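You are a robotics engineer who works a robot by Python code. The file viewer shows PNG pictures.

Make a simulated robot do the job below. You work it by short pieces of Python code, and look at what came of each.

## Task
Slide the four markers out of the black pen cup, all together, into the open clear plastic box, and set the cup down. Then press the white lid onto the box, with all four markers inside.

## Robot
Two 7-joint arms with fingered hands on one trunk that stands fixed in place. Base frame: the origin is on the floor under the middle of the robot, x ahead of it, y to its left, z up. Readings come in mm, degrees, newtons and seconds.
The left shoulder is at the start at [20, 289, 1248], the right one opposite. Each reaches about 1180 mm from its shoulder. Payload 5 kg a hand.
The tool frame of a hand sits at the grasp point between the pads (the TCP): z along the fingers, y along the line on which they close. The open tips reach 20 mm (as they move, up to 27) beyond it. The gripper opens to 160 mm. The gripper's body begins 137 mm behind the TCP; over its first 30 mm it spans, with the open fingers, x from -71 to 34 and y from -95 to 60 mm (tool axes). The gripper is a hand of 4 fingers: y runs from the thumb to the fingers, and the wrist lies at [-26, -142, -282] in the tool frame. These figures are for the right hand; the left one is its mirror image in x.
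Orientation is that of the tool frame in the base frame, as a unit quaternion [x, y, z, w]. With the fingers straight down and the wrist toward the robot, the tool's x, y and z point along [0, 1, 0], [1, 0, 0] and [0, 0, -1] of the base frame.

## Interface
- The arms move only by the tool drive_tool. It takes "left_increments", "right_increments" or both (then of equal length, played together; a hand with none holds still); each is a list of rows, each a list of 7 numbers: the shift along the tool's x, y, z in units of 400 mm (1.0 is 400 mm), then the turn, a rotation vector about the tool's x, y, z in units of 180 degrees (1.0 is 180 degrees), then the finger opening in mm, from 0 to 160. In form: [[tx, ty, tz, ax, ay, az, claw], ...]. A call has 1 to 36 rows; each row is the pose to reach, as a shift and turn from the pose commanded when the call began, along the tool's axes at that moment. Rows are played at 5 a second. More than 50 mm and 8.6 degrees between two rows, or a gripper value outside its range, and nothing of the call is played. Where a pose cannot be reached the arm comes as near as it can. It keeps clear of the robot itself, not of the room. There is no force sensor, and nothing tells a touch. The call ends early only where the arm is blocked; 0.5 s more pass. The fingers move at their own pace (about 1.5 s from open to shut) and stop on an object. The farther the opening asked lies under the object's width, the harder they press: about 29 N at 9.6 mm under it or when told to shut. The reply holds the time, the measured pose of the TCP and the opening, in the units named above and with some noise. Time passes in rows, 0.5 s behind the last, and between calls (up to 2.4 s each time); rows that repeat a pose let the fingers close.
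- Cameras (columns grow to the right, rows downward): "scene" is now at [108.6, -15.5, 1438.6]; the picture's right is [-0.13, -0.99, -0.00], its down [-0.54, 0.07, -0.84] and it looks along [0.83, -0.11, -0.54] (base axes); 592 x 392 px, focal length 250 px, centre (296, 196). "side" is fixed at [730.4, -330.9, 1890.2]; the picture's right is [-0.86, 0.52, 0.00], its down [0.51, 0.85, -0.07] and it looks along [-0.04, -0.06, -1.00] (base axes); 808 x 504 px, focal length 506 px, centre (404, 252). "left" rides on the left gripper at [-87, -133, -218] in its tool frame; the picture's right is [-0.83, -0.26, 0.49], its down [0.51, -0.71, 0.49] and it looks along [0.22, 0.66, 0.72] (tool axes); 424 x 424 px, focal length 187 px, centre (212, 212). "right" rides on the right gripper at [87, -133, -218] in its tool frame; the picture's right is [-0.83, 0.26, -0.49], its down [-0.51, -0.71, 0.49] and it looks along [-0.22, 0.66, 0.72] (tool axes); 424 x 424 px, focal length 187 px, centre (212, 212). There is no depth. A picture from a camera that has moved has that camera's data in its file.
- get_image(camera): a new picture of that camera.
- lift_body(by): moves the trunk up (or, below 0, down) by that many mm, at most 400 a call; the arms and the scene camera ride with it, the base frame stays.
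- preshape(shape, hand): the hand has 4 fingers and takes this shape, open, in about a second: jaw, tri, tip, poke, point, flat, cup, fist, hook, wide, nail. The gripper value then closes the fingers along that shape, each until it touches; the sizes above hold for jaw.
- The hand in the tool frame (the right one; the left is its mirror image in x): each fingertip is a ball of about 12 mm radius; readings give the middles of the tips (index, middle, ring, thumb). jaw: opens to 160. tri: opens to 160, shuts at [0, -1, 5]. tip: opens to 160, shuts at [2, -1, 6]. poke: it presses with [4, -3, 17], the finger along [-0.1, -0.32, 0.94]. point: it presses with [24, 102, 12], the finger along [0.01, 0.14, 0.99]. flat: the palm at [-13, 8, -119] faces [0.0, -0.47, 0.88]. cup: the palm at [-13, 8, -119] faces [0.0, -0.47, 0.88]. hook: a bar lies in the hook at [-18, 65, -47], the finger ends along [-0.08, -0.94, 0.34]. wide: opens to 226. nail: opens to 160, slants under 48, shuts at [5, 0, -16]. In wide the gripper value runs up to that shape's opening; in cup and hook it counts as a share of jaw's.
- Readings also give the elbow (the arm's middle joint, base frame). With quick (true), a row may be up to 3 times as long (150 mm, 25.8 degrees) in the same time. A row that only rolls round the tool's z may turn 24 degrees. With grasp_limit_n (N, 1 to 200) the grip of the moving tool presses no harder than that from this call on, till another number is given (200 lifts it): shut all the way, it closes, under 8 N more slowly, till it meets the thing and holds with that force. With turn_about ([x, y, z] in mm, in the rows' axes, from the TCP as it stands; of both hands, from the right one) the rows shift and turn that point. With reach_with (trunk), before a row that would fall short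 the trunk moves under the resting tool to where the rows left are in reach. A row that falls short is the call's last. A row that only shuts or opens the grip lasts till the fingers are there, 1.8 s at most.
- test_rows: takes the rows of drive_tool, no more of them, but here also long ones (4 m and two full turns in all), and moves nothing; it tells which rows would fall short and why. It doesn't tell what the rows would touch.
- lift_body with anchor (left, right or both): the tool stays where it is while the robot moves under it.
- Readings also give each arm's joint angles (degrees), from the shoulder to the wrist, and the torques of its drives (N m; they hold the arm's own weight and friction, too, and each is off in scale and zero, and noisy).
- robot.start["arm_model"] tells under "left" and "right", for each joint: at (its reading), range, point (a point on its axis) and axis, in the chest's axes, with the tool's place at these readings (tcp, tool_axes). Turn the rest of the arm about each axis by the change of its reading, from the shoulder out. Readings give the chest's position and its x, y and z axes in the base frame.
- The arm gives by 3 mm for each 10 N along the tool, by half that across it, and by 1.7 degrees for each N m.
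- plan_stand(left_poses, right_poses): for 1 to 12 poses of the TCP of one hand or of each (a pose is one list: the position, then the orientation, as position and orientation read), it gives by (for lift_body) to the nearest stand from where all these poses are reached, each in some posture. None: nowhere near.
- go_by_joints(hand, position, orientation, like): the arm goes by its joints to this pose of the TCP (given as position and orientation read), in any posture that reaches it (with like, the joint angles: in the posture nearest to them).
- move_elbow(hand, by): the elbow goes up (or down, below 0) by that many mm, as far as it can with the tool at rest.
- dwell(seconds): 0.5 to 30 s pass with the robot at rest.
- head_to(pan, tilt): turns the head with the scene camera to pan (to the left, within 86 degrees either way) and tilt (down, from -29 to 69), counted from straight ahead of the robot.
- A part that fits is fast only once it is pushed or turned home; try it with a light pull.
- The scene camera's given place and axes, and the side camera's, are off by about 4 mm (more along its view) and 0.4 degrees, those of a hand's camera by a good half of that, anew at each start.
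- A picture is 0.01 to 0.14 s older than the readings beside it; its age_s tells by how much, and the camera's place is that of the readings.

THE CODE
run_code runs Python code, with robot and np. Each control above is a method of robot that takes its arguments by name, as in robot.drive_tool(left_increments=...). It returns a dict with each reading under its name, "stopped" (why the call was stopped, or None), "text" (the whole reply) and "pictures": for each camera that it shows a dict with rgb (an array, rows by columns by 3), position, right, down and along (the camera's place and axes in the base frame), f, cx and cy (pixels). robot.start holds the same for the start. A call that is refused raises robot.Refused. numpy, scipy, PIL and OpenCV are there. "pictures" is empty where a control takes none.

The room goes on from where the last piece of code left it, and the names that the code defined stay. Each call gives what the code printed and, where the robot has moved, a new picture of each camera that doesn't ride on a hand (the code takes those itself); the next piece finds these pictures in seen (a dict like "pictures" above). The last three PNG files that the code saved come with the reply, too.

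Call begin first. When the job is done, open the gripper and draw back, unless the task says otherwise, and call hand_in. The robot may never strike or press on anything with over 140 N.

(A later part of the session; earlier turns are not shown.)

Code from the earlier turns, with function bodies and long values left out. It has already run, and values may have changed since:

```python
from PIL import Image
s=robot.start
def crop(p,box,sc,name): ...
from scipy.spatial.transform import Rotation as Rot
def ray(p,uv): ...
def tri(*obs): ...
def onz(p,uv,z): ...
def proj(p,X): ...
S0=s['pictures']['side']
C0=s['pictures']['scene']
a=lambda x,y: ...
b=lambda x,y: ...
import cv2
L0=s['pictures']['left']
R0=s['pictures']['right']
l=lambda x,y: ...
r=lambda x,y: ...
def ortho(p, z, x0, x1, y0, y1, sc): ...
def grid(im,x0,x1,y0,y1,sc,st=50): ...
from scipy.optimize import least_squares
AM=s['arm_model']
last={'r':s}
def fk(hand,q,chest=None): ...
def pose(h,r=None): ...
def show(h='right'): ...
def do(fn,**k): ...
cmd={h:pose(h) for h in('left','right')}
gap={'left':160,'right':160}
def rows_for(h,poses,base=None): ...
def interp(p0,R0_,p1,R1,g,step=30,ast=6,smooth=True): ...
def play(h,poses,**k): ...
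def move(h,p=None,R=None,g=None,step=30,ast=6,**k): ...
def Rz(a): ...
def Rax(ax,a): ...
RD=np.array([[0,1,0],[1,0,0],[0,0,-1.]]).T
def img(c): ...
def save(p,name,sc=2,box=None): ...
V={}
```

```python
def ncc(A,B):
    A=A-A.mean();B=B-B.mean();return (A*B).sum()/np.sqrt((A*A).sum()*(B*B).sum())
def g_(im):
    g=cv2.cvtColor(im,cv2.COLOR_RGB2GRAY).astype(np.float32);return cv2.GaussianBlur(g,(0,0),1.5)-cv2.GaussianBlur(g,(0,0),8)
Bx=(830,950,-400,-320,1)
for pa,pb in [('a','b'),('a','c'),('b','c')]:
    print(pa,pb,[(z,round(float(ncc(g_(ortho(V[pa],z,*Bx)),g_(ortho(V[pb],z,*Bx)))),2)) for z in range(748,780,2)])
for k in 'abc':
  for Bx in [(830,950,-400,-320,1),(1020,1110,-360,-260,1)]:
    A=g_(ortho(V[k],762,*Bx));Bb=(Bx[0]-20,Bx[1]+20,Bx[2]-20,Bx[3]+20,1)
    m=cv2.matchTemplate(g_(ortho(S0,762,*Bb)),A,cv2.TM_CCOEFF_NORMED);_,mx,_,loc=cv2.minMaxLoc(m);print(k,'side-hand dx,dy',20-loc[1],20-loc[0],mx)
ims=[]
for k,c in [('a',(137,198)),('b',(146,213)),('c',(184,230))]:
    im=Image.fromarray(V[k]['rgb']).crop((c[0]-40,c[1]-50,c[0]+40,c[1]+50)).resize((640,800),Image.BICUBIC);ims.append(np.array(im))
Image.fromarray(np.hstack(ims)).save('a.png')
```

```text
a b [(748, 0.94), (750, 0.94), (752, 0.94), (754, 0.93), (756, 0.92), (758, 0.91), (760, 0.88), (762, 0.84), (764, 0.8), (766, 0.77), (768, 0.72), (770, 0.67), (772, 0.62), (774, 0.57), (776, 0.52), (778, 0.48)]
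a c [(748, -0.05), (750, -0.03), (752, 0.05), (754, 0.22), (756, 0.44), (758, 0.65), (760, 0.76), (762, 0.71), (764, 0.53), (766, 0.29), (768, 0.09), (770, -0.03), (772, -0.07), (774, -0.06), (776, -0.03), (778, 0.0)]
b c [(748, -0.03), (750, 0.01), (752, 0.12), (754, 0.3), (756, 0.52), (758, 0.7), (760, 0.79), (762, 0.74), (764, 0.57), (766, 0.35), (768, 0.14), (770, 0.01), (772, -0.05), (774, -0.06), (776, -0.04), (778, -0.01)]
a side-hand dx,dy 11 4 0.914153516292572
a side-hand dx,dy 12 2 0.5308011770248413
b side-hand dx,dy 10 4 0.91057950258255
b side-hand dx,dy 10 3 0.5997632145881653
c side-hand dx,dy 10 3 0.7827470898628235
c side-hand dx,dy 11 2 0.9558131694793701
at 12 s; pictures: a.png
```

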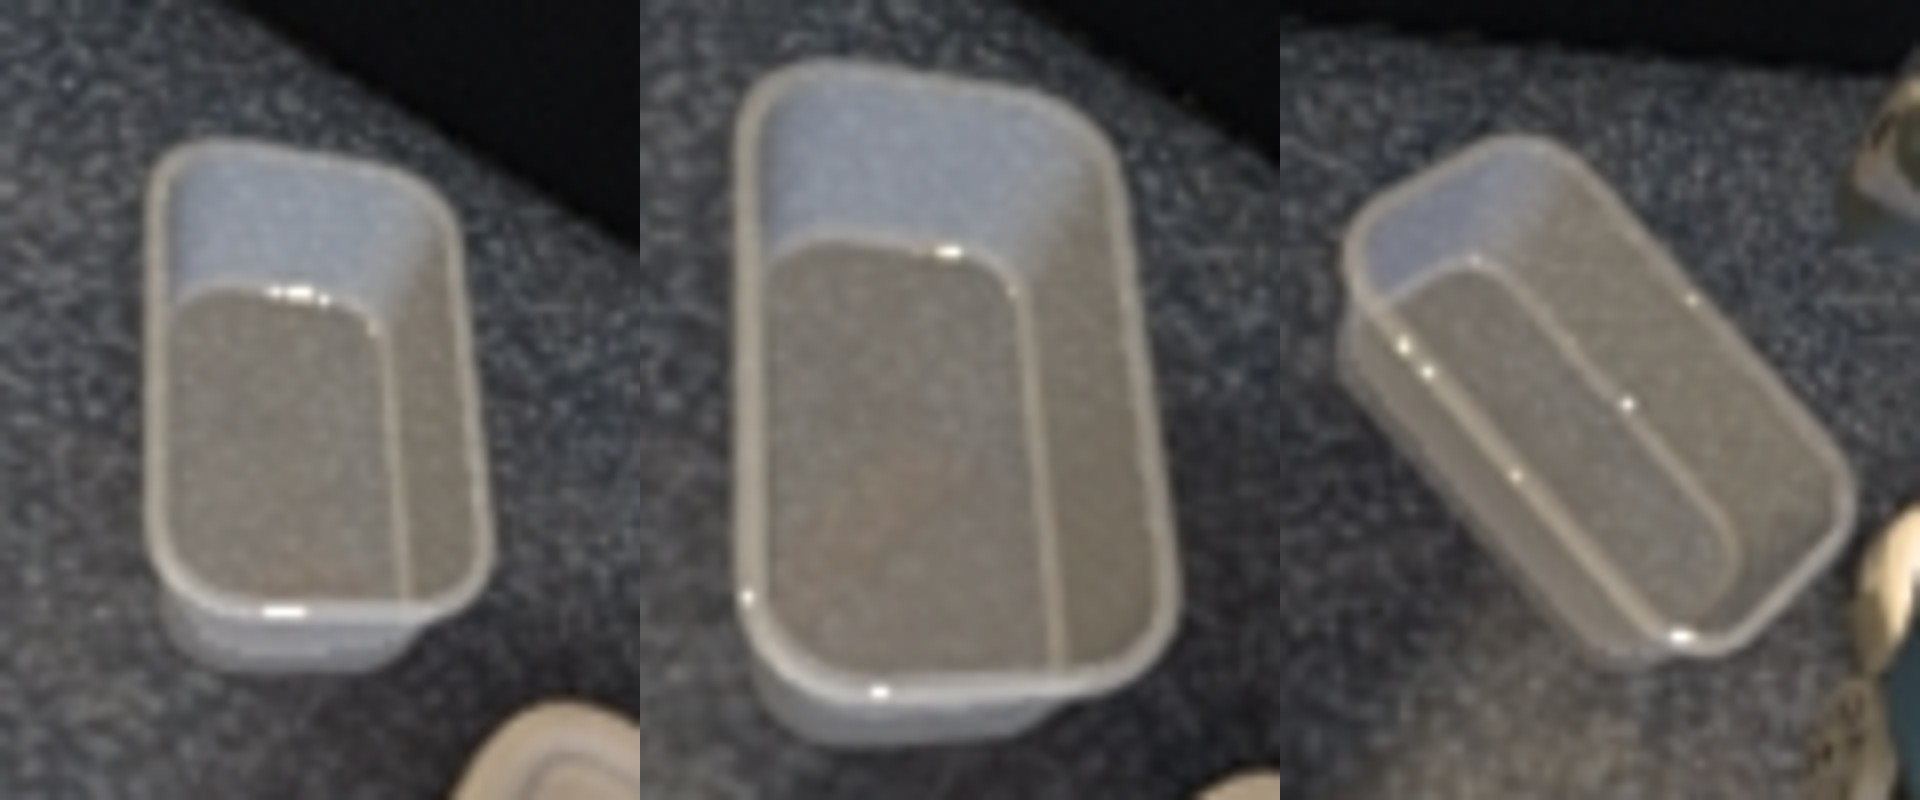

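```python
ZD=760
def fixside(p):
    p=dict(p);dR=Rot.from_rotvec([-3.2/1130,10.3/1130,0]).as_matrix()
    for k in('right','down','along'):p[k]=dR@p[k]
    return p
S1=fixside(S0)
print(onz(S0,(330,320),760),onz(S1,(330,320),760))
def sdrr(P,cx,cy,ang,L,W,r):
    c,s_=np.cos(np.radians(ang)),np.sin(np.radians(ang));d=P[:,:2]-[cx,cy]
    u=np.abs(d@[c,s_])-(L/2-r);v=np.abs(d@[-s_,c])-(W/2-r)
    return np.hypot(np.maximum(u,0),np.maximum(v,0))+np.minimum(np.maximum(u,v),0)-r
fa=lambda x,y:(97+x/8,148+y/8);fb=lambda x,y:(106+(x-640)/8,163+y/8);fc=lambda x,y:(144+(x-1280)/8,180+y/8)
rim=[(V['a'],[fa(*q) for q in [(155,200),(153,350),(154,520),(178,585),(240,611),(330,612),(420,608),(470,588),(488,540),(473,400),(456,240),(430,190),(360,162),(280,153),(210,147),(170,163)]]),
(V['b'],[fb(*q) for q in [(745,150),(746,300),(748,560),(775,655),(850,691),(950,688),(1080,681),(1150,652),(1173,590),(1148,400),(1120,190),(1090,125),(1010,92),(920,78),(830,68),(770,87)]]),
(V['c'],[fc(*q) for q in [(1353,250),(1375,208),(1440,173),(1520,142),(1570,165),(1630,232),(1692,300),(1770,388),(1835,465),(1845,520),(1790,590),(1725,645),(1682,636),(1600,558),(1516,474),(1428,372),(1370,300)]]),
(S1,[a(*q) for q in [(335,460),(380,480),(422,503),(444,545),(400,635),(350,730),(300,771),(250,750),(200,718),(190,680),(240,580),(295,480)]])]
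def fitrr(obs,x0,fix={}):
    def f(x):
        x=x.copy()
        for k,v in fix.items():x[k]=v
        return np.concatenate([sdrr(np.array([onz(p,uv,x[6]) for uv in U]),*x[:6]) for p,U in obs]+[1e-3*(x-x0)])
    o=least_squares(f,np.array(x0,float));x=o.x
    for k,v in fix.items():x[k]=v
    return x,np.sqrt(np.mean(o.fun**2))
print('rim',fitrr(rim,[965,-438,31,155,88,22,815]))
print('rim hand',fitrr(rim[:3],[965,-438,31,155,88,22,815]))
flo=[(V['a'],[fa(*q) for q in [(180,305),(230,287),(295,292),(355,308),(380,340),(392,450),(405,590)]]),
(V['b'],[fb(*q) for q in [(780,255),(835,235),(900,243),(950,252),(1000,268),(1022,310),(1040,480),(1058,660)]]),
(V['c'],[fc(*q) for q in [(1400,295),(1440,272),(1475,262),(1520,288),(1627,404),(1700,485),(1735,545),(1715,600)]]),
(S1,[a(*q) for q in [(315,540),(280,610),(243,690),(260,720),(310,738),(340,500),(370,485)]])]
print('floor',fitrr(flo,[965,-438,31,140,72,18,763],{6:763}))
c_=lambda x,y:(x/2.5,y/2.5)
for n,u,v in [('g',a(696,767),c_(268,767)),('o',a(745,799),c_(205,818)),('r',a(714,851),c_(170,762)),('k',a(665,819),c_(238,720))]:
    print(n,tri((S1,u),(V['c'],v)))
print('g',tri((V['c'],c_(268,767)),(S1,a(696,767)),(L0,l(646,304)),(R0,r(1038,261))))
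print('o',tri((V['c'],c_(205,818)),(S1,a(745,799)),(L0,l(632,319)),(R0,r(1013,254))))
print('r',tri((V['c'],c_(170,762)),(S1,a(714,851)),(L0,l(612,315)),(R0,r(1017,241))))
def draw(p,curves,box,sc):
    im=np.array(Image.fromarray(p['rgb']).crop(box).resize((int((box[2]-box[0])*sc),int((box[3]-box[1])*sc)),Image.BICUBIC))
    for C,col in curves:
        q=(proj(p,C)-box[:2])*sc
        for x,y in q:
            if abs(x)<1e4 and abs(y)<1e4: cv2.circle(im,(int(round(x-.5)),int(round(y-.5))),1,col,-1)
    return im
def around(p,X,curves,h=40,sc=7,gam=1):
    u,v=proj(p,X);u=int(u);v=int(v);p=dict(p)
    if gam!=1:p['rgb']=(255*(p['rgb']/255.)**gam).astype(np.uint8)
    return draw(p,curves,(u-h,v-h,u+h,v+h),sc)
def circ(c,r,ax=(0,0,1),n=40):
    ax=np.array(ax,float);e1=np.cross(ax,[.3,.5,.1]);e1/=np.linalg.norm(e1);e2=np.cross(ax,e1);t=np.linspace(0,2*np.pi,n,endpoint=False)
    return np.array(c)+r*(np.outer(np.cos(t),e1)+np.outer(np.sin(t),e2))
cc=np.array([832,-255,862.])
cv=[(circ(cc,42),(0,255,0)),(circ([832,-255,760],41),(255,0,0))]
Image.fromarray(np.hstack([around(V['c'],cc,cv,50,6,.6),around(S1,cc,cv,30,10,.6),around(R0,cc-[0,0,30],cv,30,10,.6)])).save('a.png')
Image.fromarray(np.hstack([around(L0,cc-[0,0,30],cv,30,10,.6),around(C0,cc-[0,0,30],cv,30,10,.6)])).save('b.png')
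```

```text
[ 909.455 -351.876  760.   ] [ 898.92  -355.046  760.   ]
rim (array([ 965.349, -438.071,   32.027,  157.956,   85.936,   23.629,  819.764]), np.float64(1.1271562104608677))
rim hand (array([ 966.418, -438.121,   32.052,  159.052,   85.708,   23.276,  818.543]), np.float64(1.0170543804005583))
floor (array([ 965.477, -438.913,   32.116,  139.796,   65.857,   20.561,  763.   ]), np.float64(1.432224622809737))
g (array([ 826.623, -271.949,  898.141]), [0.2, 0.2])
o (array([ 811.475, -248.091,  920.437]), [0.7, 0.7])
r (array([ 840.474, -232.241,  885.63 ]), [0.7, 0.7])
k (array([ 850.863, -259.068,  902.909]), [0.7, 0.7])
g (array([ 824.511, -272.72 ,  905.447]), [2.0, 1.3, 4.5, 1.8])
o (array([ 811.388, -247.561,  906.742]), [0.2, 1.9, 2.4, 1.3])
r (array([ 836.615, -234.654,  906.312]), [0.6, 2.2, 3.5, 1.3])
at 12 s; pictures: a.png, b.png
```

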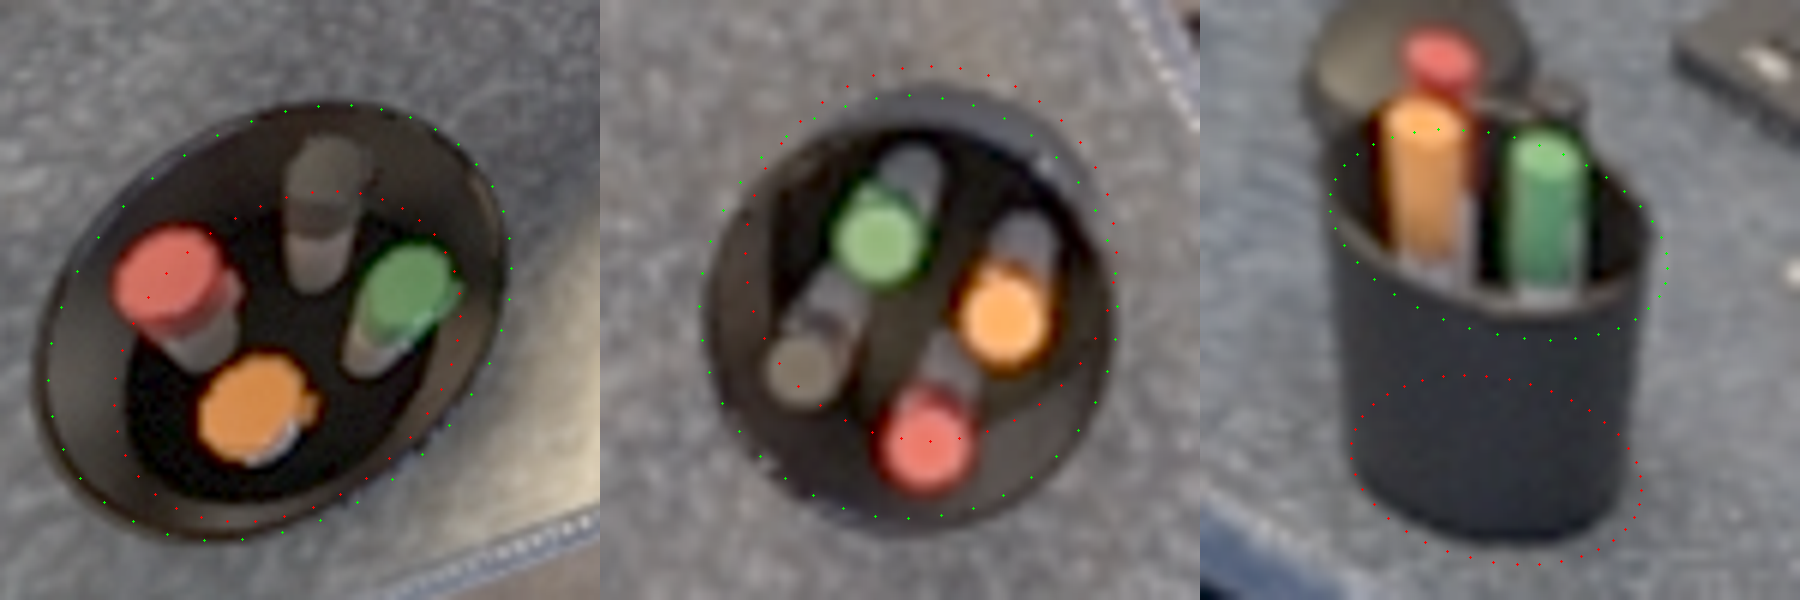

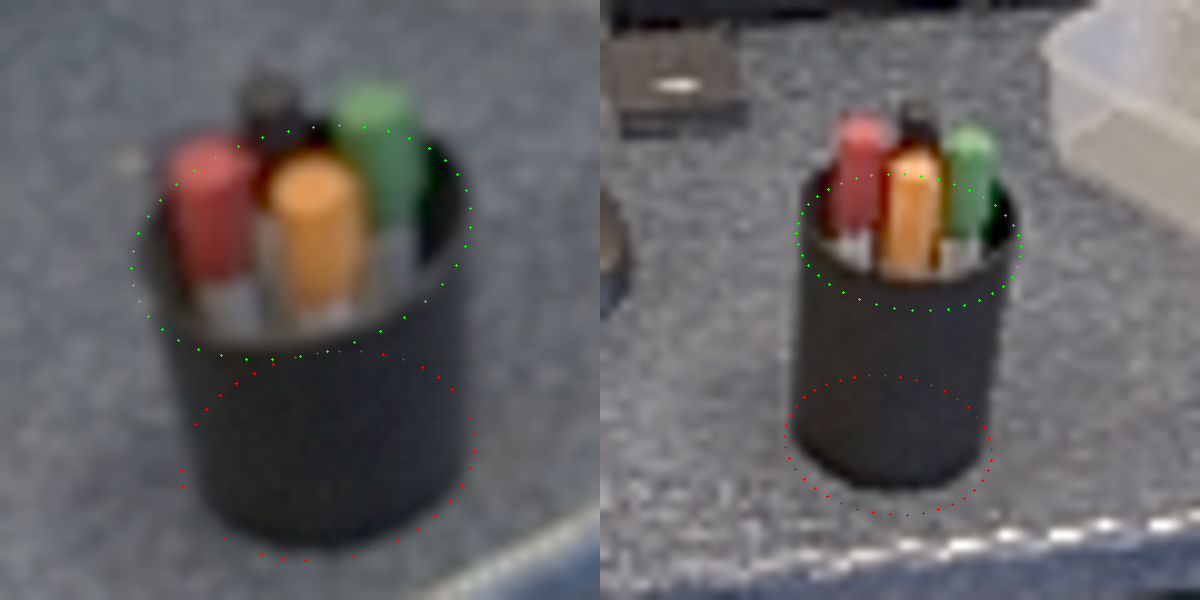

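```python
RNG={h:np.array(AM[h]['range']) for h in AM}
def ik(h,p,R,q0,chest=None,w=0.02):
    lo,hi=RNG[h][:,0]+1,RNG[h][:,1]-1;mid=(lo+hi)/2;half=(hi-lo)/2;q0=np.clip(np.array(q0,float),lo+.1,hi-.1)
    def f(q):
        P,RR,_=fk(h,q,chest);return np.r_[P-p,300*Rot.from_matrix(RR@R.T).as_rotvec(),w*(q-q0),1.5*((q-mid)/half)**6]
    o=least_squares(f,q0,bounds=(lo,hi),max_nfev=40);return o.x,np.linalg.norm(o.fun[:6])
BC=np.array([966,-438.,819]);BA=32.
d=np.array([np.cos(np.radians(BA)),np.sin(np.radians(BA)),0]);nl=np.array([-d[1],d[0],0]);up=np.array([0,0,1.])
CUP=np.array([831,-253,760.]);CH=108;CR=41
def Rgr(psi,al):
    ps,a_=np.radians([psi,al]);z=np.array([np.cos(ps)*np.cos(a_),np.sin(ps)*np.cos(a_),-np.sin(a_)]);x=np.array([np.cos(ps)*np.sin(a_),np.sin(ps)*np.sin(a_),np.cos(a_)])
    return np.c_[x,np.cross(z,x),z]
def Rpour(th,rho,al,az=BA):
    # th: tilt of cup from upright toward azimuth az; rho: roll about the cup axis
    n=np.array([-np.sin(np.radians(az)),np.cos(np.radians(az)),0])
    return Rax(n,th)@Rgr(az-rho,al)
def tcp_from_lip(lip,th,below=30):
    c=Rax(nl,th)@up;e=Rax(nl,th)@d
    return lip-e*CR-c*below
rng=np.random.default_rng(0)
import time
for chz in (1247,1100):
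 for al in (15,):
  for rho in (30,45,60):
    R=Rpour(120,rho,al);p=tcp_from_lip(BC-d*10,120)
    W=p+R@[-26,-142,-282];cam=p+R@[87,-133,-218]
    print('chest',chz,'al',al,'rho',rho,'tcp',p,'wrist',W,'cam',cam,'dist',np.linalg.norm(W-[20,-289,chz]))
    for q0 in ([110,0,-50,60,-90,50,100],[110,0,-50,60,90,-50,-80],[60,40,0,50,0,60,0],[60,40,0,50,0,-60,0]):
        q,e=ik('right',p,R,q0,[10,-3,chz]);print('    ',q.round(),round(e,1),fk('right',q,[10,-3,chz])[2][3].round())
```

```text
chest 1247 al 15 rho 30 tcp [ 952.872 -446.204  869.507] wrist [ 921.3   -156.355  993.423] cam [ 986.024 -178.793  882.728] dist 945.6411607601436
     [ 78. -10. -33.   9. -49. -74.  66.] 55.7 [ 449. -229. 1126.]
     [  78.   -9.  -14.    9.  112.   75. -113.] 55.8 [ 449. -229. 1126.]
     [  77.   -5.   43.    9.   55.   80. -113.] 55.8 [ 449. -229. 1126.]
     [ 78.  -9. -13.   9. -69. -75.  67.] 55.7 [ 449. -229. 1126.]
chest 1247 al 15 rho 45 tcp [ 952.872 -446.204  869.507] wrist [ 871.346 -146.014  929.539] cam [ 952.233 -178.906  832.992] dist 919.7913727442145
     [ 73. -11. -33.   9. -64. -74.  76.] 38.2 [ 437. -222. 1092.]
     [  73.  -11.  -29.    9.  112.   75. -104.] 38.3 [ 437. -222. 1092.]
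     [  72.   -5.   49.    9.   34.   80. -105.] 38.3 [ 437. -222. 1092.]
     [ 74. -10. -24.   9. -73. -75.  77.] 38.2 [ 437. -222. 1092.]
chest 1247 al 15 rho 60 tcp [ 952.872 -446.204  869.507] wrist [ 829.344 -154.633  859.933] cam [ 925.516 -192.841  780.958] dist 907.1454199502642
     [ 68. -11. -44.   9. -69. -75.  87.] 29.6 [ 422. -225. 1056.]
     [ 68. -11. -36.   9. 103.  76. -93.] 29.7 [ 422. -225. 1056.]
     [ 66.  -4.  69.   9.  -1.  82. -98.] 29.7 [ 422. -225. 1056.]
     [ 68. -11. -40.   9. -73. -76.  87.] 29.6 [ 422. -225. 1056.]
chest 1100 al 15 rho 30 tcp [ 952.872 -446.204  869.507] wrist [ 921.3   -156.355  993.423] cam [ 986.024 -178.793  882.728] dist 917.2211227751263
     [ 87. -11. -34.   9. -45. -78.  57.] 35.6 [ 463. -224. 1048.]
     [  87.  -10.  -29.    9.  130.   79. -123.] 35.7 [ 463. -225. 1048.]
     [  86.   -5.   45.    9.   56.   85. -123.] 35.7 [ 463. -225. 1048.]
     [ 88.  -8.   1.   9. -80. -81.  58.] 35.6 [ 463. -225. 1048.]
chest 1100 al 15 rho 45 tcp [ 952.872 -446.204  869.507] wrist [ 871.346 -146.014  929.539] cam [ 952.233 -178.906  832.992] dist 879.9384824841343
     [ 83. -11. -22.   9. -71. -78.  67.] 10.1 [ 456. -216. 1014.]
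     [  83.  -11.  -27.    9.  114.   78. -114.] 10.2 [ 456. -216. 1014.]
     [  81.   -6.   53.    9.   34.   84. -115.] 10.2 [ 456. -217. 1014.]
     [ 83. -10. -14.   9. -79. -79.  67.] 10.1 [ 456. -216. 1014.]
chest 1100 al 15 rho 60 tcp [ 952.872 -446.204  869.507] wrist [ 829.344 -154.633  859.933] cam [ 925.516 -192.841  780.958] dist 854.8240706046826
     [ 85. -16. -31.  27. -80. -76.  86.] 0.0 [ 452. -183. 1031.]
     [ 85. -16. -30.  27. 100.  76. -94.] 0.0 [ 452. -184. 1030.]
     [  82.    0.   48.   27.   22.   92. -102.] 0.0 [ 462. -267. 1016.]
     [ 84. -17. -38.  27. -73. -74.  86.] 0.1 [ 450. -177. 1026.]
at 12 s; pictures: none, as the robot has not moved
```

```python
AL=25;GB=38;GF=12  # pitch, grasp point below the rim, cup axis ahead of the TCP
def cup_in_tool(al=AL):
    R=Rgr(0,al);return R.T@np.array([GF,0,GB]),R.T@up   # mouth centre, axis
MC,CA_=cup_in_tool()
def pourpose(s_,h,th,roll,lat=0):
    R=Rpour(th,-roll,AL,BA+180);c=R@CA_;e=Rax(-nl,th)@(-d)
    lip=BC+d*s_+up*h+nl*lat
    return lip-e*CR-R@MC,R
Rg=Rgr(40,AL);pg=CUP+up*CH-Rg@MC
print('grasp',pg,'wrist',pg+Rg@[-26,-142,-282])
seeds=[[100,0,-20,90,q5,q6,q7] for q5,q6 in[(0,60),(0,-60),(150,60),(-150,60),(150,-60),(-150,-60)] for q7 in(-120,0,120)]
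def sols(p,R):
    out=[]
    for q0 in seeds:
        q,e=ik('right',p,R,q0)
        if e<1 and all(np.abs(q-o).max()>40 for o in out): out.append(q);print('    ',q.round(),fk('right',q)[2][3].round())
    return out
sols(pg,Rg)
for s_,h,th,roll in [(0,60,80,60),(25,22,100,50),(25,12,120,50),(65,15,130,45)]:
    p,R=pourpose(s_,h,th,roll);W=p+R@[-26,-142,-282];print(th,'tcp',p,'wrist',W,np.linalg.norm(W-[20,-289,1247]),'cam',p+R@[87,-133,-218]);sols(p,R)
```

```text
grasp [ 821.807 -260.713  830.   ] wrist [ 526.33  -323.281  925.614]
     [103.  23.  17. 101. -10.  63.  52.] [ 435. -453. 1308.]
     [  76.   49.   64.  101.  163.  -55. -168.] [ 328. -602. 1159.]
     [103. -11. -15. 101.   1.  67.  92.] [ 459. -212. 1319.]
     [ 52.  51.  97. 101. 163. -50. 171.] [ 266. -614. 1064.]
80 tcp [ 999.15  -405.031  918.687] wrist [ 872.324 -295.785 1187.656] 854.4148093992858 cam [ 846.598 -414.555 1140.991]
     [  99.   -1.   -8.   27.   -3.  -53. -140.] [ 469. -282. 1282.]
     [ 86. -12. -88.  27. -97.  64.  24.] [ 466. -226. 1220.]
     [ 93.  11.  56.  27. 106.  62.  54.] [ 467. -346. 1253.]
     [  95.   -9.  -48.   27.   42.  -56. -151.] [ 468. -242. 1261.]
     [  95.   -9.  -46.   27. -140.   56.   29.] [ 468. -244. 1262.]
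     [ 98.   5.  18.  27. 146.  55.  47.] [ 469. -312. 1279.]
     [  93.   11.   55.   27.  -73.  -62. -126.] [ 467. -346. 1255.]
100 tcp [1006.893 -401.608  895.572] wrist [ 825.945 -381.516 1154.837] 816.4564555282168 cam [ 813.896 -477.757 1068.012]
     [ 106.   13.   14.   48.   -7.  -30. -146.] [ 453. -379. 1335.]
     [ 95. -13. -60.  48. -86.  52.  -1.] [ 464. -214. 1266.]
     [ 106.    2.  -13.   48.   40.  -33. -169.] [ 462. -307. 1337.]
     [103.  19.  31.  47. 146.  32.  47.] [ 446. -417. 1316.]
     [ 105.   -1.  -21.   47. -130.   35.    7.] [ 463. -289. 1332.]
     [  96.   26.   56.   48.  -65.  -40. -122.] [ 436. -457. 1273.]
120 tcp [ 989.583 -412.424  892.187] wrist [ 740.739 -434.759 1086.975] 752.54158708218 cam [ 757.004 -513.307  984.448]
     [107.  -3. -27.  68. -65.  39. -50.] [ 460. -277. 1347.]
     [107.  29.  27.  68.  49.  -4. 143.] [ 413. -491. 1334.]
     [ 104.   33.   35.   68.  -33.   -3. -140.] [ 404. -513. 1315.]
     [104.  33.  36.  68. 144.   4.  42.] [ 403. -514. 1314.]
     [111.  11.  -3.  68.  99. -23. 121.] [ 444. -377. 1371.]
     [ 106.   31.   30.   68. -154.    3.  -15.] [ 409. -499. 1328.]
     [ 109.   25.   19.   68. -105.    8.  -56.] [ 421. -467. 1349.]
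130 tcp [1014.338 -397.789  896.334] wrist [ 748.062 -460.312 1056.185] 771.9024078108185 cam [ 779.593 -521.288  945.578]
     [102.  -0. -28.  63. -58.  49. -52.] [ 466. -299. 1313.]
     [ 97.  36.  44.  63.  45.  -9. 137.] [ 399. -529. 1269.]
     [  87.   41.   67.   63.  -40.   -9. -153.] [ 378. -558. 1216.]
     [ 87.  41.  66.  63. 144.   8.  24.] [ 379. -556. 1219.]
     [106.  18.   5.  63.  99. -30. 117.] [ 442. -420. 1333.]
     [  95.   37.   49.   63. -152.    8.  -30.] [ 394. -537. 1258.]
     [ 102.   30.   30.   63. -107.   16.  -60.] [ 415. -498. 1299.]
at 12 s; pictures: none, as the robot has not moved
```

```python
Rg=Rgr(42,AL);pg=CUP+up*CH-Rg@MC
move('right',[830,-350,1050],RD)
ps=interp(*cmd['right'],pg+up*190,Rg,130)
t=robot.test_rows(right_increments=rows_for('right',ps));print(t['text'])
```

```text
err [-1.   1.3  4.8] [-0.405 -0.081  0.   ]
every row is in reach
right fingertips at the last pose, as now bent (base frame): [[889.0, -321.0, 1030.0], [881.0, -330.0, 1003.0], [868.0, -342.0, 979.0], [761.0, -188.0, 1021.0]]
at 14 s; pictures: scene, side
```

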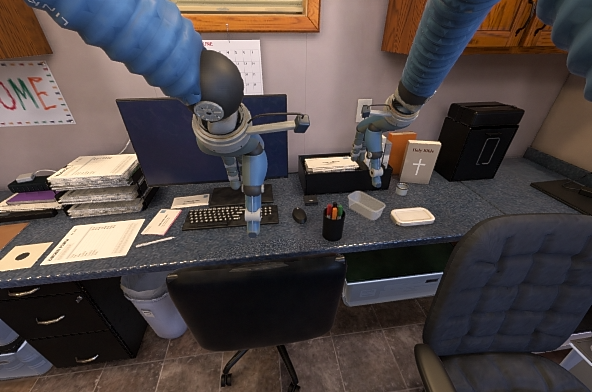

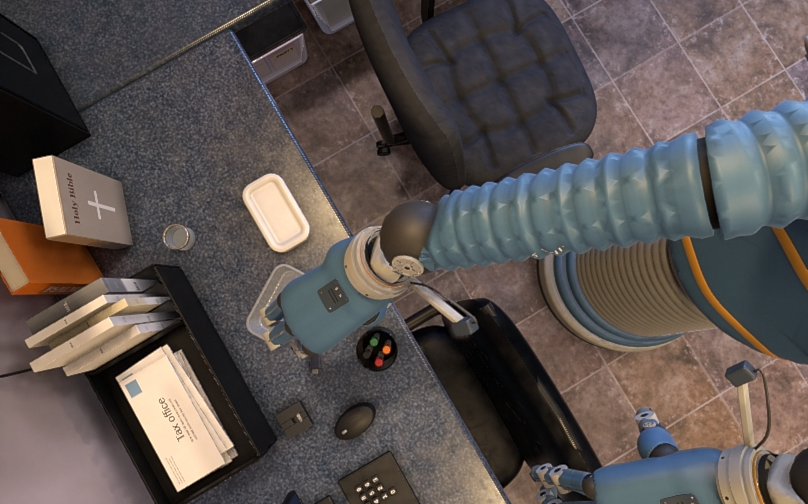

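```python
move('right',pg+up*190,Rg,82);show()
do('dwell',seconds=1);show()
V['d']=img('right');save(V['d'],'a.png',2.5)
```

```text
err [-0.682  2.33   3.   ] [ 0.02   0.112 -0.004]
t 18.8 stopped None p [ 821.4 -258.7 1023. ] z [ 0.673  0.607 -0.424] x [0.316 0.282 0.906] gap 82.1
  q [130.2, -2.2, -7.2, 115.8, -8.6, 56.7, 83.7] elbow [383.6, -276.8, 1508.7] chest [9.6, -1.5, 1247.0]
  tips [[9.5, 53.8, 6.4], [-18.8, 52.8, 5.5], [-48.1, 54.0, -0.1], [0.2, -55.0, 4.8]] tq [45.97, -0.9, -3.12, -13.16, 0.31, 5.25, -0.16]
t 19.8 stopped None p [ 821.4 -258.5 1022.7] z [ 0.673  0.607 -0.424] x [0.316 0.282 0.906] gap 82.1
  q [130.2, -2.2, -7.2, 115.8, -8.6, 56.7, 83.7] elbow [384.8, -275.7, 1510.3] chest [9.6, -1.5, 1246.9]
  tips [[9.5, 53.8, 6.4], [-18.8, 52.8, 5.5], [-48.1, 54.0, -0.1], [0.2, -55.0, 4.8]] tq [46.8, -0.65, -3.14, -13.06, 0.43, 5.12, -0.23]
at 20 s; pictures: scene, side, a.png
```

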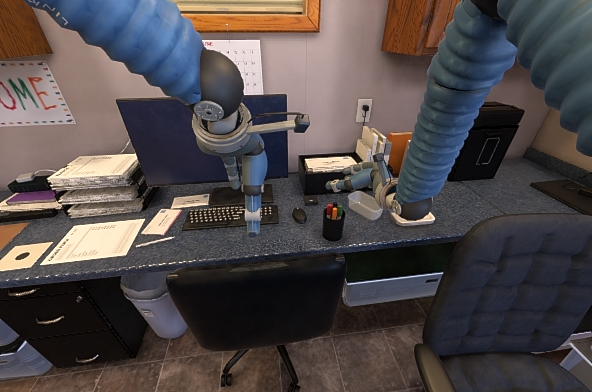

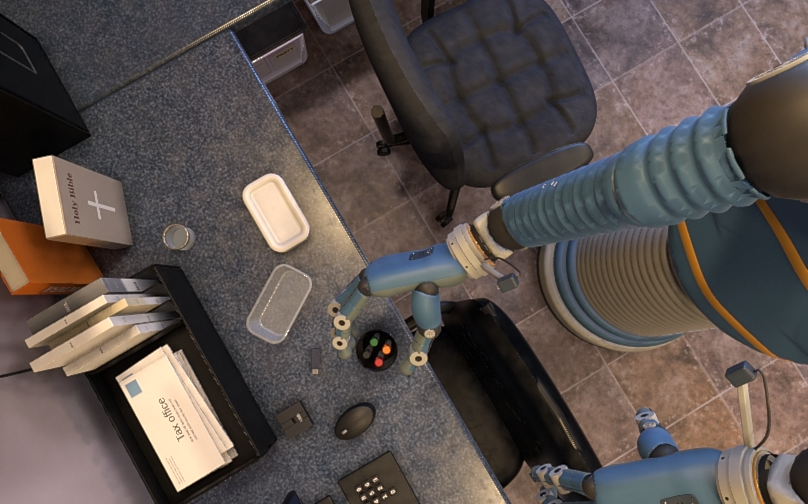

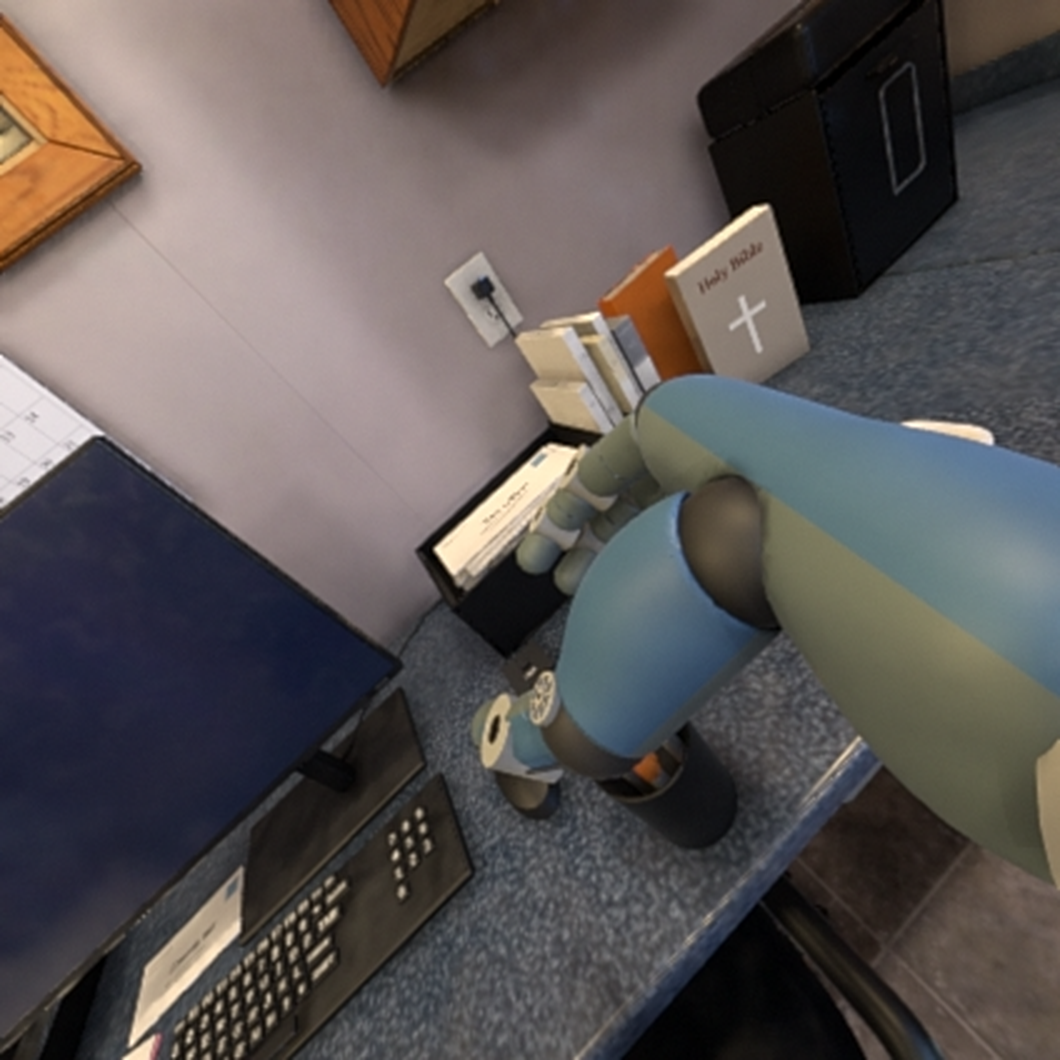

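```python
GF=0;MC,CA_=cup_in_tool();pg=CUP+up*CH-Rg@MC
move('right',pg+up*190,Rg,130)
move('right',pg+up*70,Rg,step=20);show()
V['e']=img('right');Ln=img('left')
cc=CUP+up*CH
cv=[(circ(cc,41),(0,255,0)),(circ(CUP,39),(255,0,0))]
Image.fromarray(np.hstack([around(V['e'],cc,cv,80,5,.7),around(V['d'],cc,cv,50,8,.7)])).save('a.png');save(Ln,'b.png',2.5)
```

```text
err [-2.5  1.7  2.7] [-0.015  0.202  0.018]
err [1.8 0.9 2.9] [-0.016  0.033  0.12 ]
t 22.8 stopped None p [ 832.8 -252.1  902.9] z [ 0.672  0.608 -0.423] x [0.314 0.284 0.906] gap 131.1
  q [114.8, -2.1, -6.3, 107.1, -5.6, 63.2, 82.0] elbow [438.9, -277.8, 1406.9] chest [10.1, -1.6, 1247.7]
  tips [[10.1, 76.6, 6.9], [-19.0, 76.8, 5.9], [-48.3, 77.2, 1.9], [0.2, -78.1, 5.3]] tq [50.9, -1.3, -3.24, -11.0, 0.45, 5.37, -0.27]
at 23 s; pictures: scene, side, a.png, b.png
```

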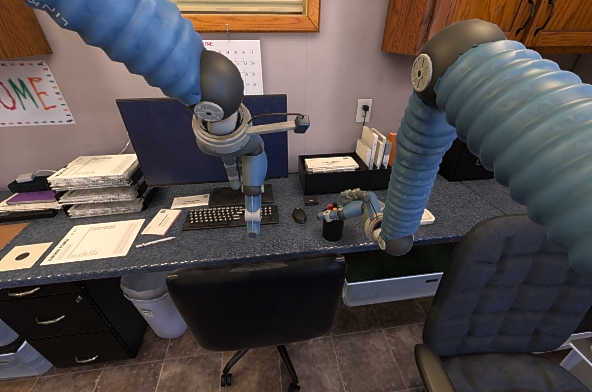

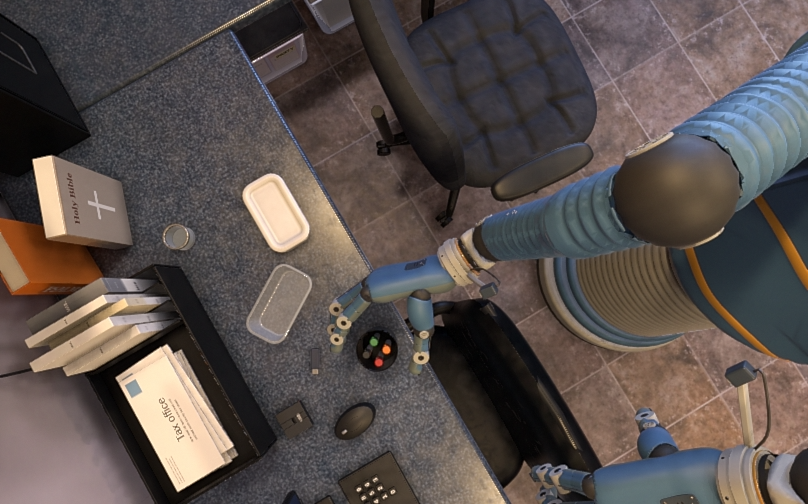

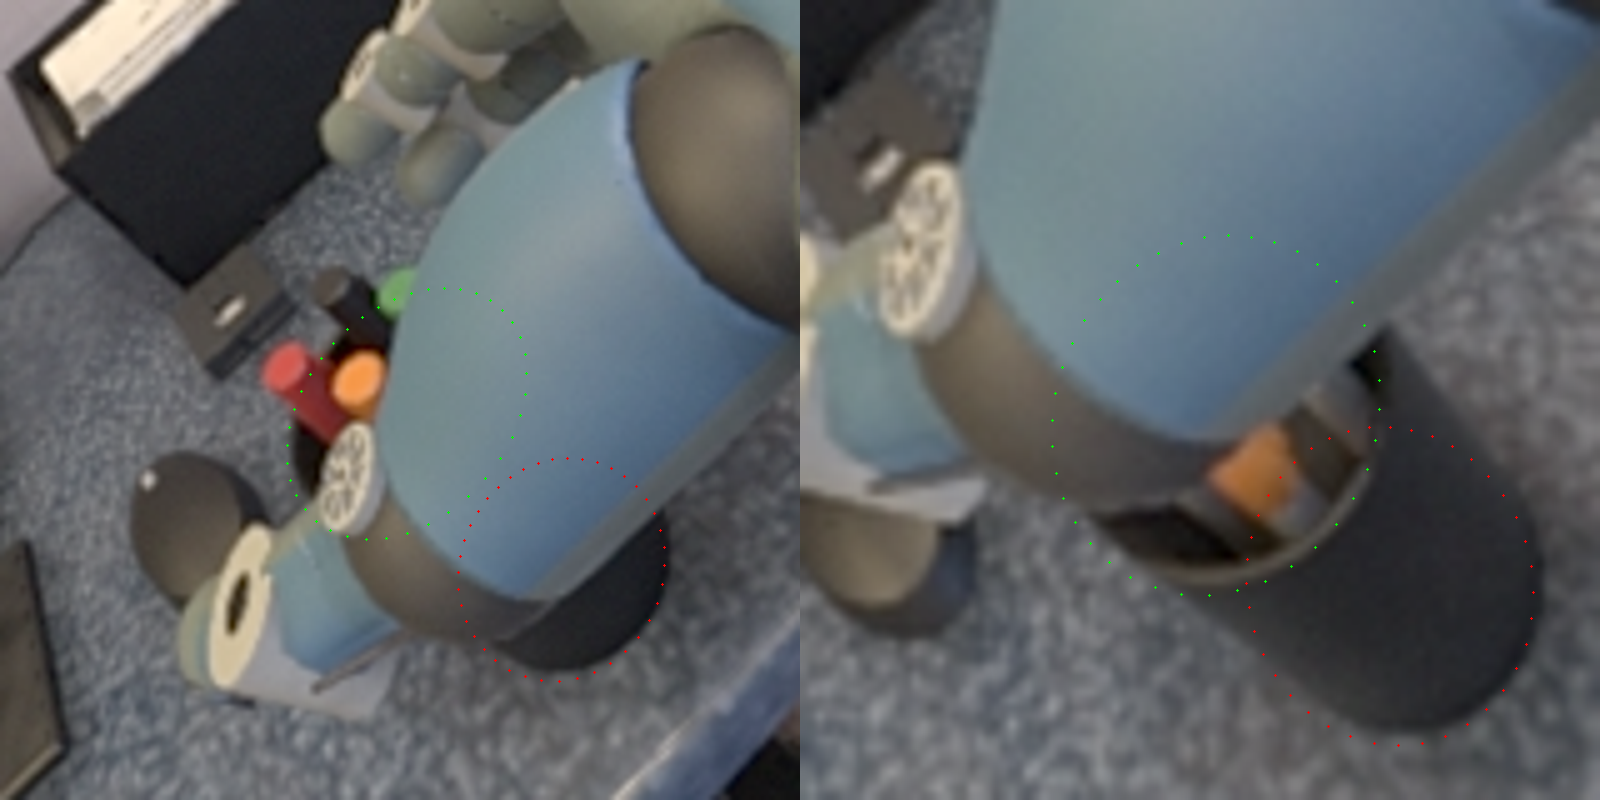

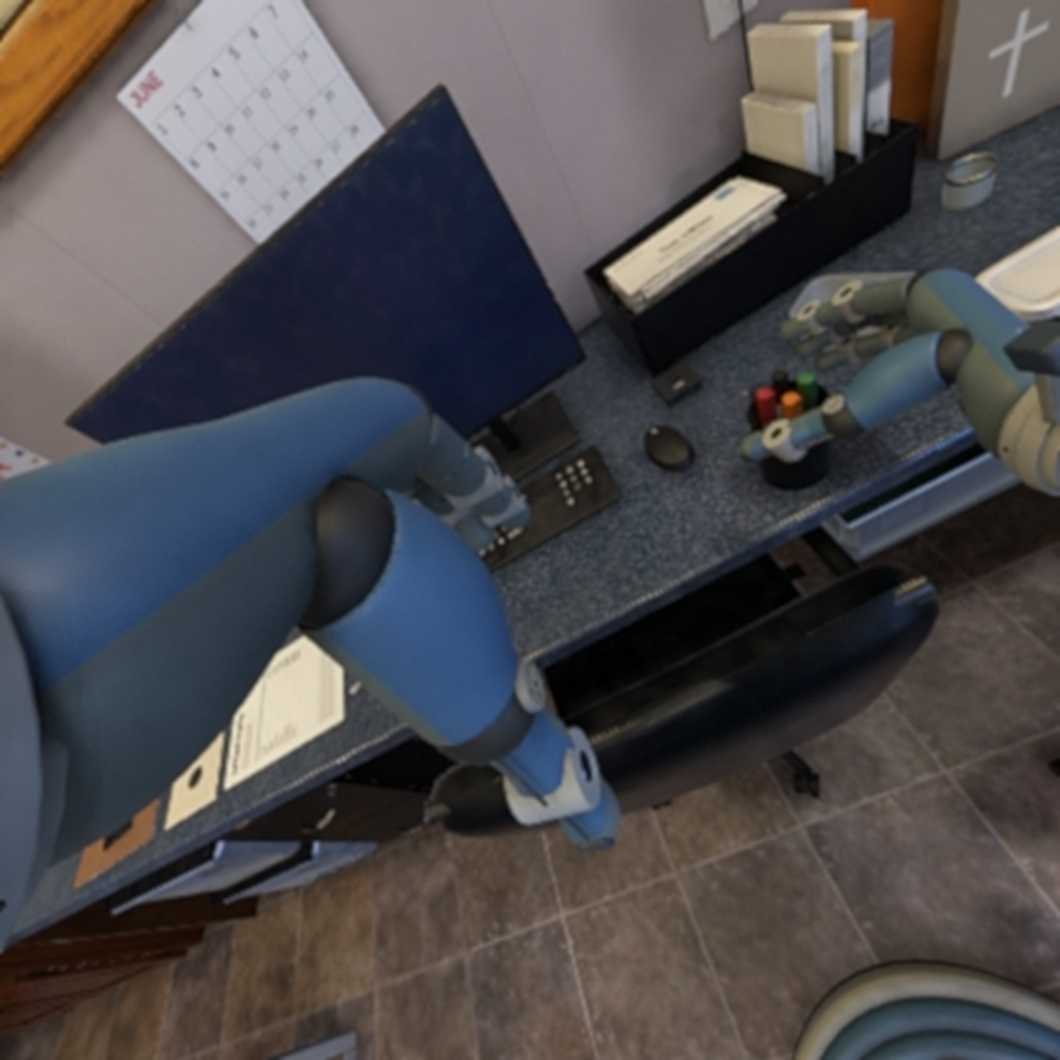

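```python
u0,v0=[int(x)-80 for x in proj(V['e'],cc)]
e_=lambda x,y:(u0+x/5,v0+y/5)
for n,u,v,w in [('o',a(745,799),c_(207,815),e_(358,378)),('r',a(714,851),c_(169,761),e_(287,366)),('k',a(665,819),c_(238,717),e_(333,286))]:
    print(n,tri((S1,u),(V['c'],v),(V['e'],w)))
move('right',pg+[-1,-1,-1],Rg,step=12);show()
V['f']=img('right');Sn=fixside(img('side'))
p,R=pose('right');tips=np.array([p+R@t for t in last['r']['right_fingertips']]);print(tips)
cv=[(circ(cc,41),(0,255,0)),(circ(CUP,39),(255,0,0)),(tips,(255,0,255))]
Image.fromarray(np.hstack([around(V['f'],cc,cv,80,5,.7),around(Sn,cc,cv,50,8,.7)])).save('a.png')
```

```text
o (array([ 813.12 , -248.461,  902.854]), [1.6, 0.6, 1.9])
r (array([ 838.772, -234.637,  901.488]), [1.4, 1.2, 2.5])
k (array([ 851.834, -260.065,  900.775]), [1.6, 0.6, 2.1])
err [-0.6  1.   3.2] [-0.038  0.09   0.086]
t 25.0 stopped None p [ 829.4 -253.   832.2] z [ 0.672  0.607 -0.424] x [0.315 0.284 0.906] gap 131.1
  q [106.1, -1.5, -5.9, 101.4, -4.8, 66.2, 81.1] elbow [457.5, -279.0, 1338.3] chest [8.8, -1.8, 1245.8]
  tips [[10.1, 76.6, 6.9], [-19.0, 76.8, 5.9], [-48.3, 77.2, 1.9], [0.2, -78.1, 5.3]] tq [50.64, -0.51, -3.2, -9.68, 0.3, 5.25, -0.24]
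[[ 888.559 -302.792  838.378]
 [ 878.853 -311.808  812.448]
 [ 867.202 -322.85   787.609]
 [ 780.678 -191.764  830.177]]
at 25 s; pictures: scene, side, a.png
```

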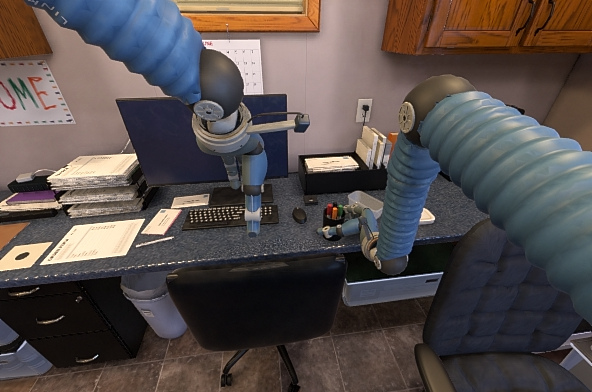

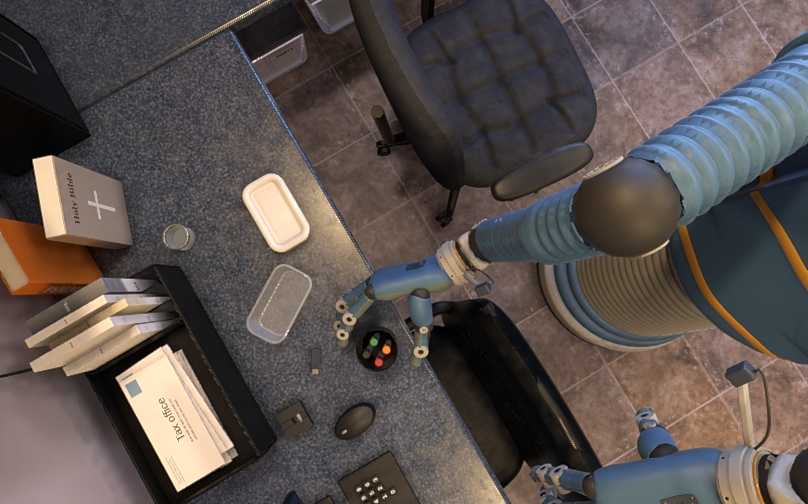

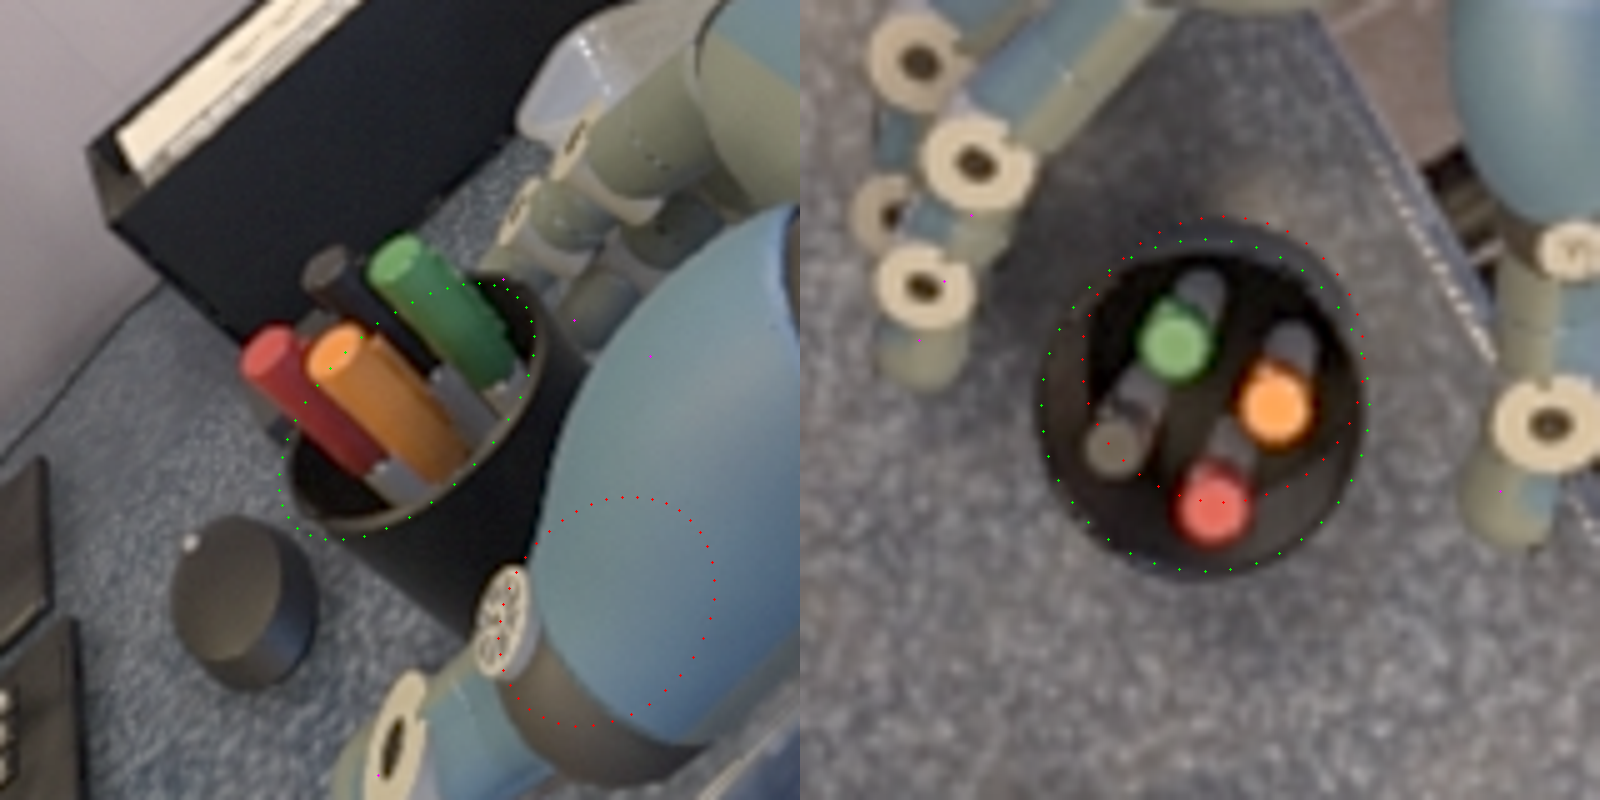

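```python
move('right',cmd['right'][0]+[5.5,1,-1])
p,R=cmd['right']
play('right',[(p,R,100)]*2)
play('right',[(p,R,90)]*2);show()
play('right',[(p,R,60)]*4,grasp_limit_n=16);show()
V['g']=img('right');Sn=fixside(img('side'))
p,R=pose('right');tips=np.array([p+R@t for t in last['r']['right_fingertips']]);print(tips)
cc=np.array([834,-254,869.])
cv=[(circ(cc,41),(0,255,0)),(tips,(255,0,255))]
Image.fromarray(np.hstack([around(V['g'],cc,cv,80,5,.7),around(Sn,cc,cv,50,8,.7)])).save('a.png')
```

```text
err [-1.5  0.3  1.9] [-0.038  0.09   0.086]
t 28.1 stopped None p [ 832.9 -251.8  830. ] z [ 0.672  0.607 -0.424] x [0.315 0.284 0.906] gap 89.1
  q [105.9, -1.5, -5.8, 100.5, -4.6, 65.4, 81.0] elbow [458.5, -282.7, 1341.3] chest [8.8, -1.8, 1245.8]
  tips [[9.9, 56.9, 5.6], [-18.8, 57.7, 6.8], [-48.3, 57.9, 0.5], [-0.2, -58.1, 5.2]] tq [50.5, -0.01, -2.9, -10.76, 0.16, 5.27, -0.24]
t 29.8 stopped None p [ 832.9 -252.   830. ] z [ 0.674  0.604 -0.425] x [0.315 0.286 0.905] gap 71.9
  q [105.9, -1.6, -5.8, 100.5, -4.5, 65.5, 80.9] elbow [457.1, -280.6, 1336.3] chest [8.8, -1.7, 1245.8]
  tips [[11.3, 47.7, 5.8], [-18.9, 49.0, 5.8], [-48.6, 47.0, 0.9], [1.6, -50.4, 3.2]] tq [50.01, -0.79, -3.03, -9.21, 0.36, 5.11, -0.13]
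[[ 872.261 -280.725  837.885]
 [ 863.631 -290.331  810.554]
 [ 849.651 -300.303  785.751]
 [ 801.854 -212.137  829.957]]
at 30 s; pictures: scene, side, a.png
```

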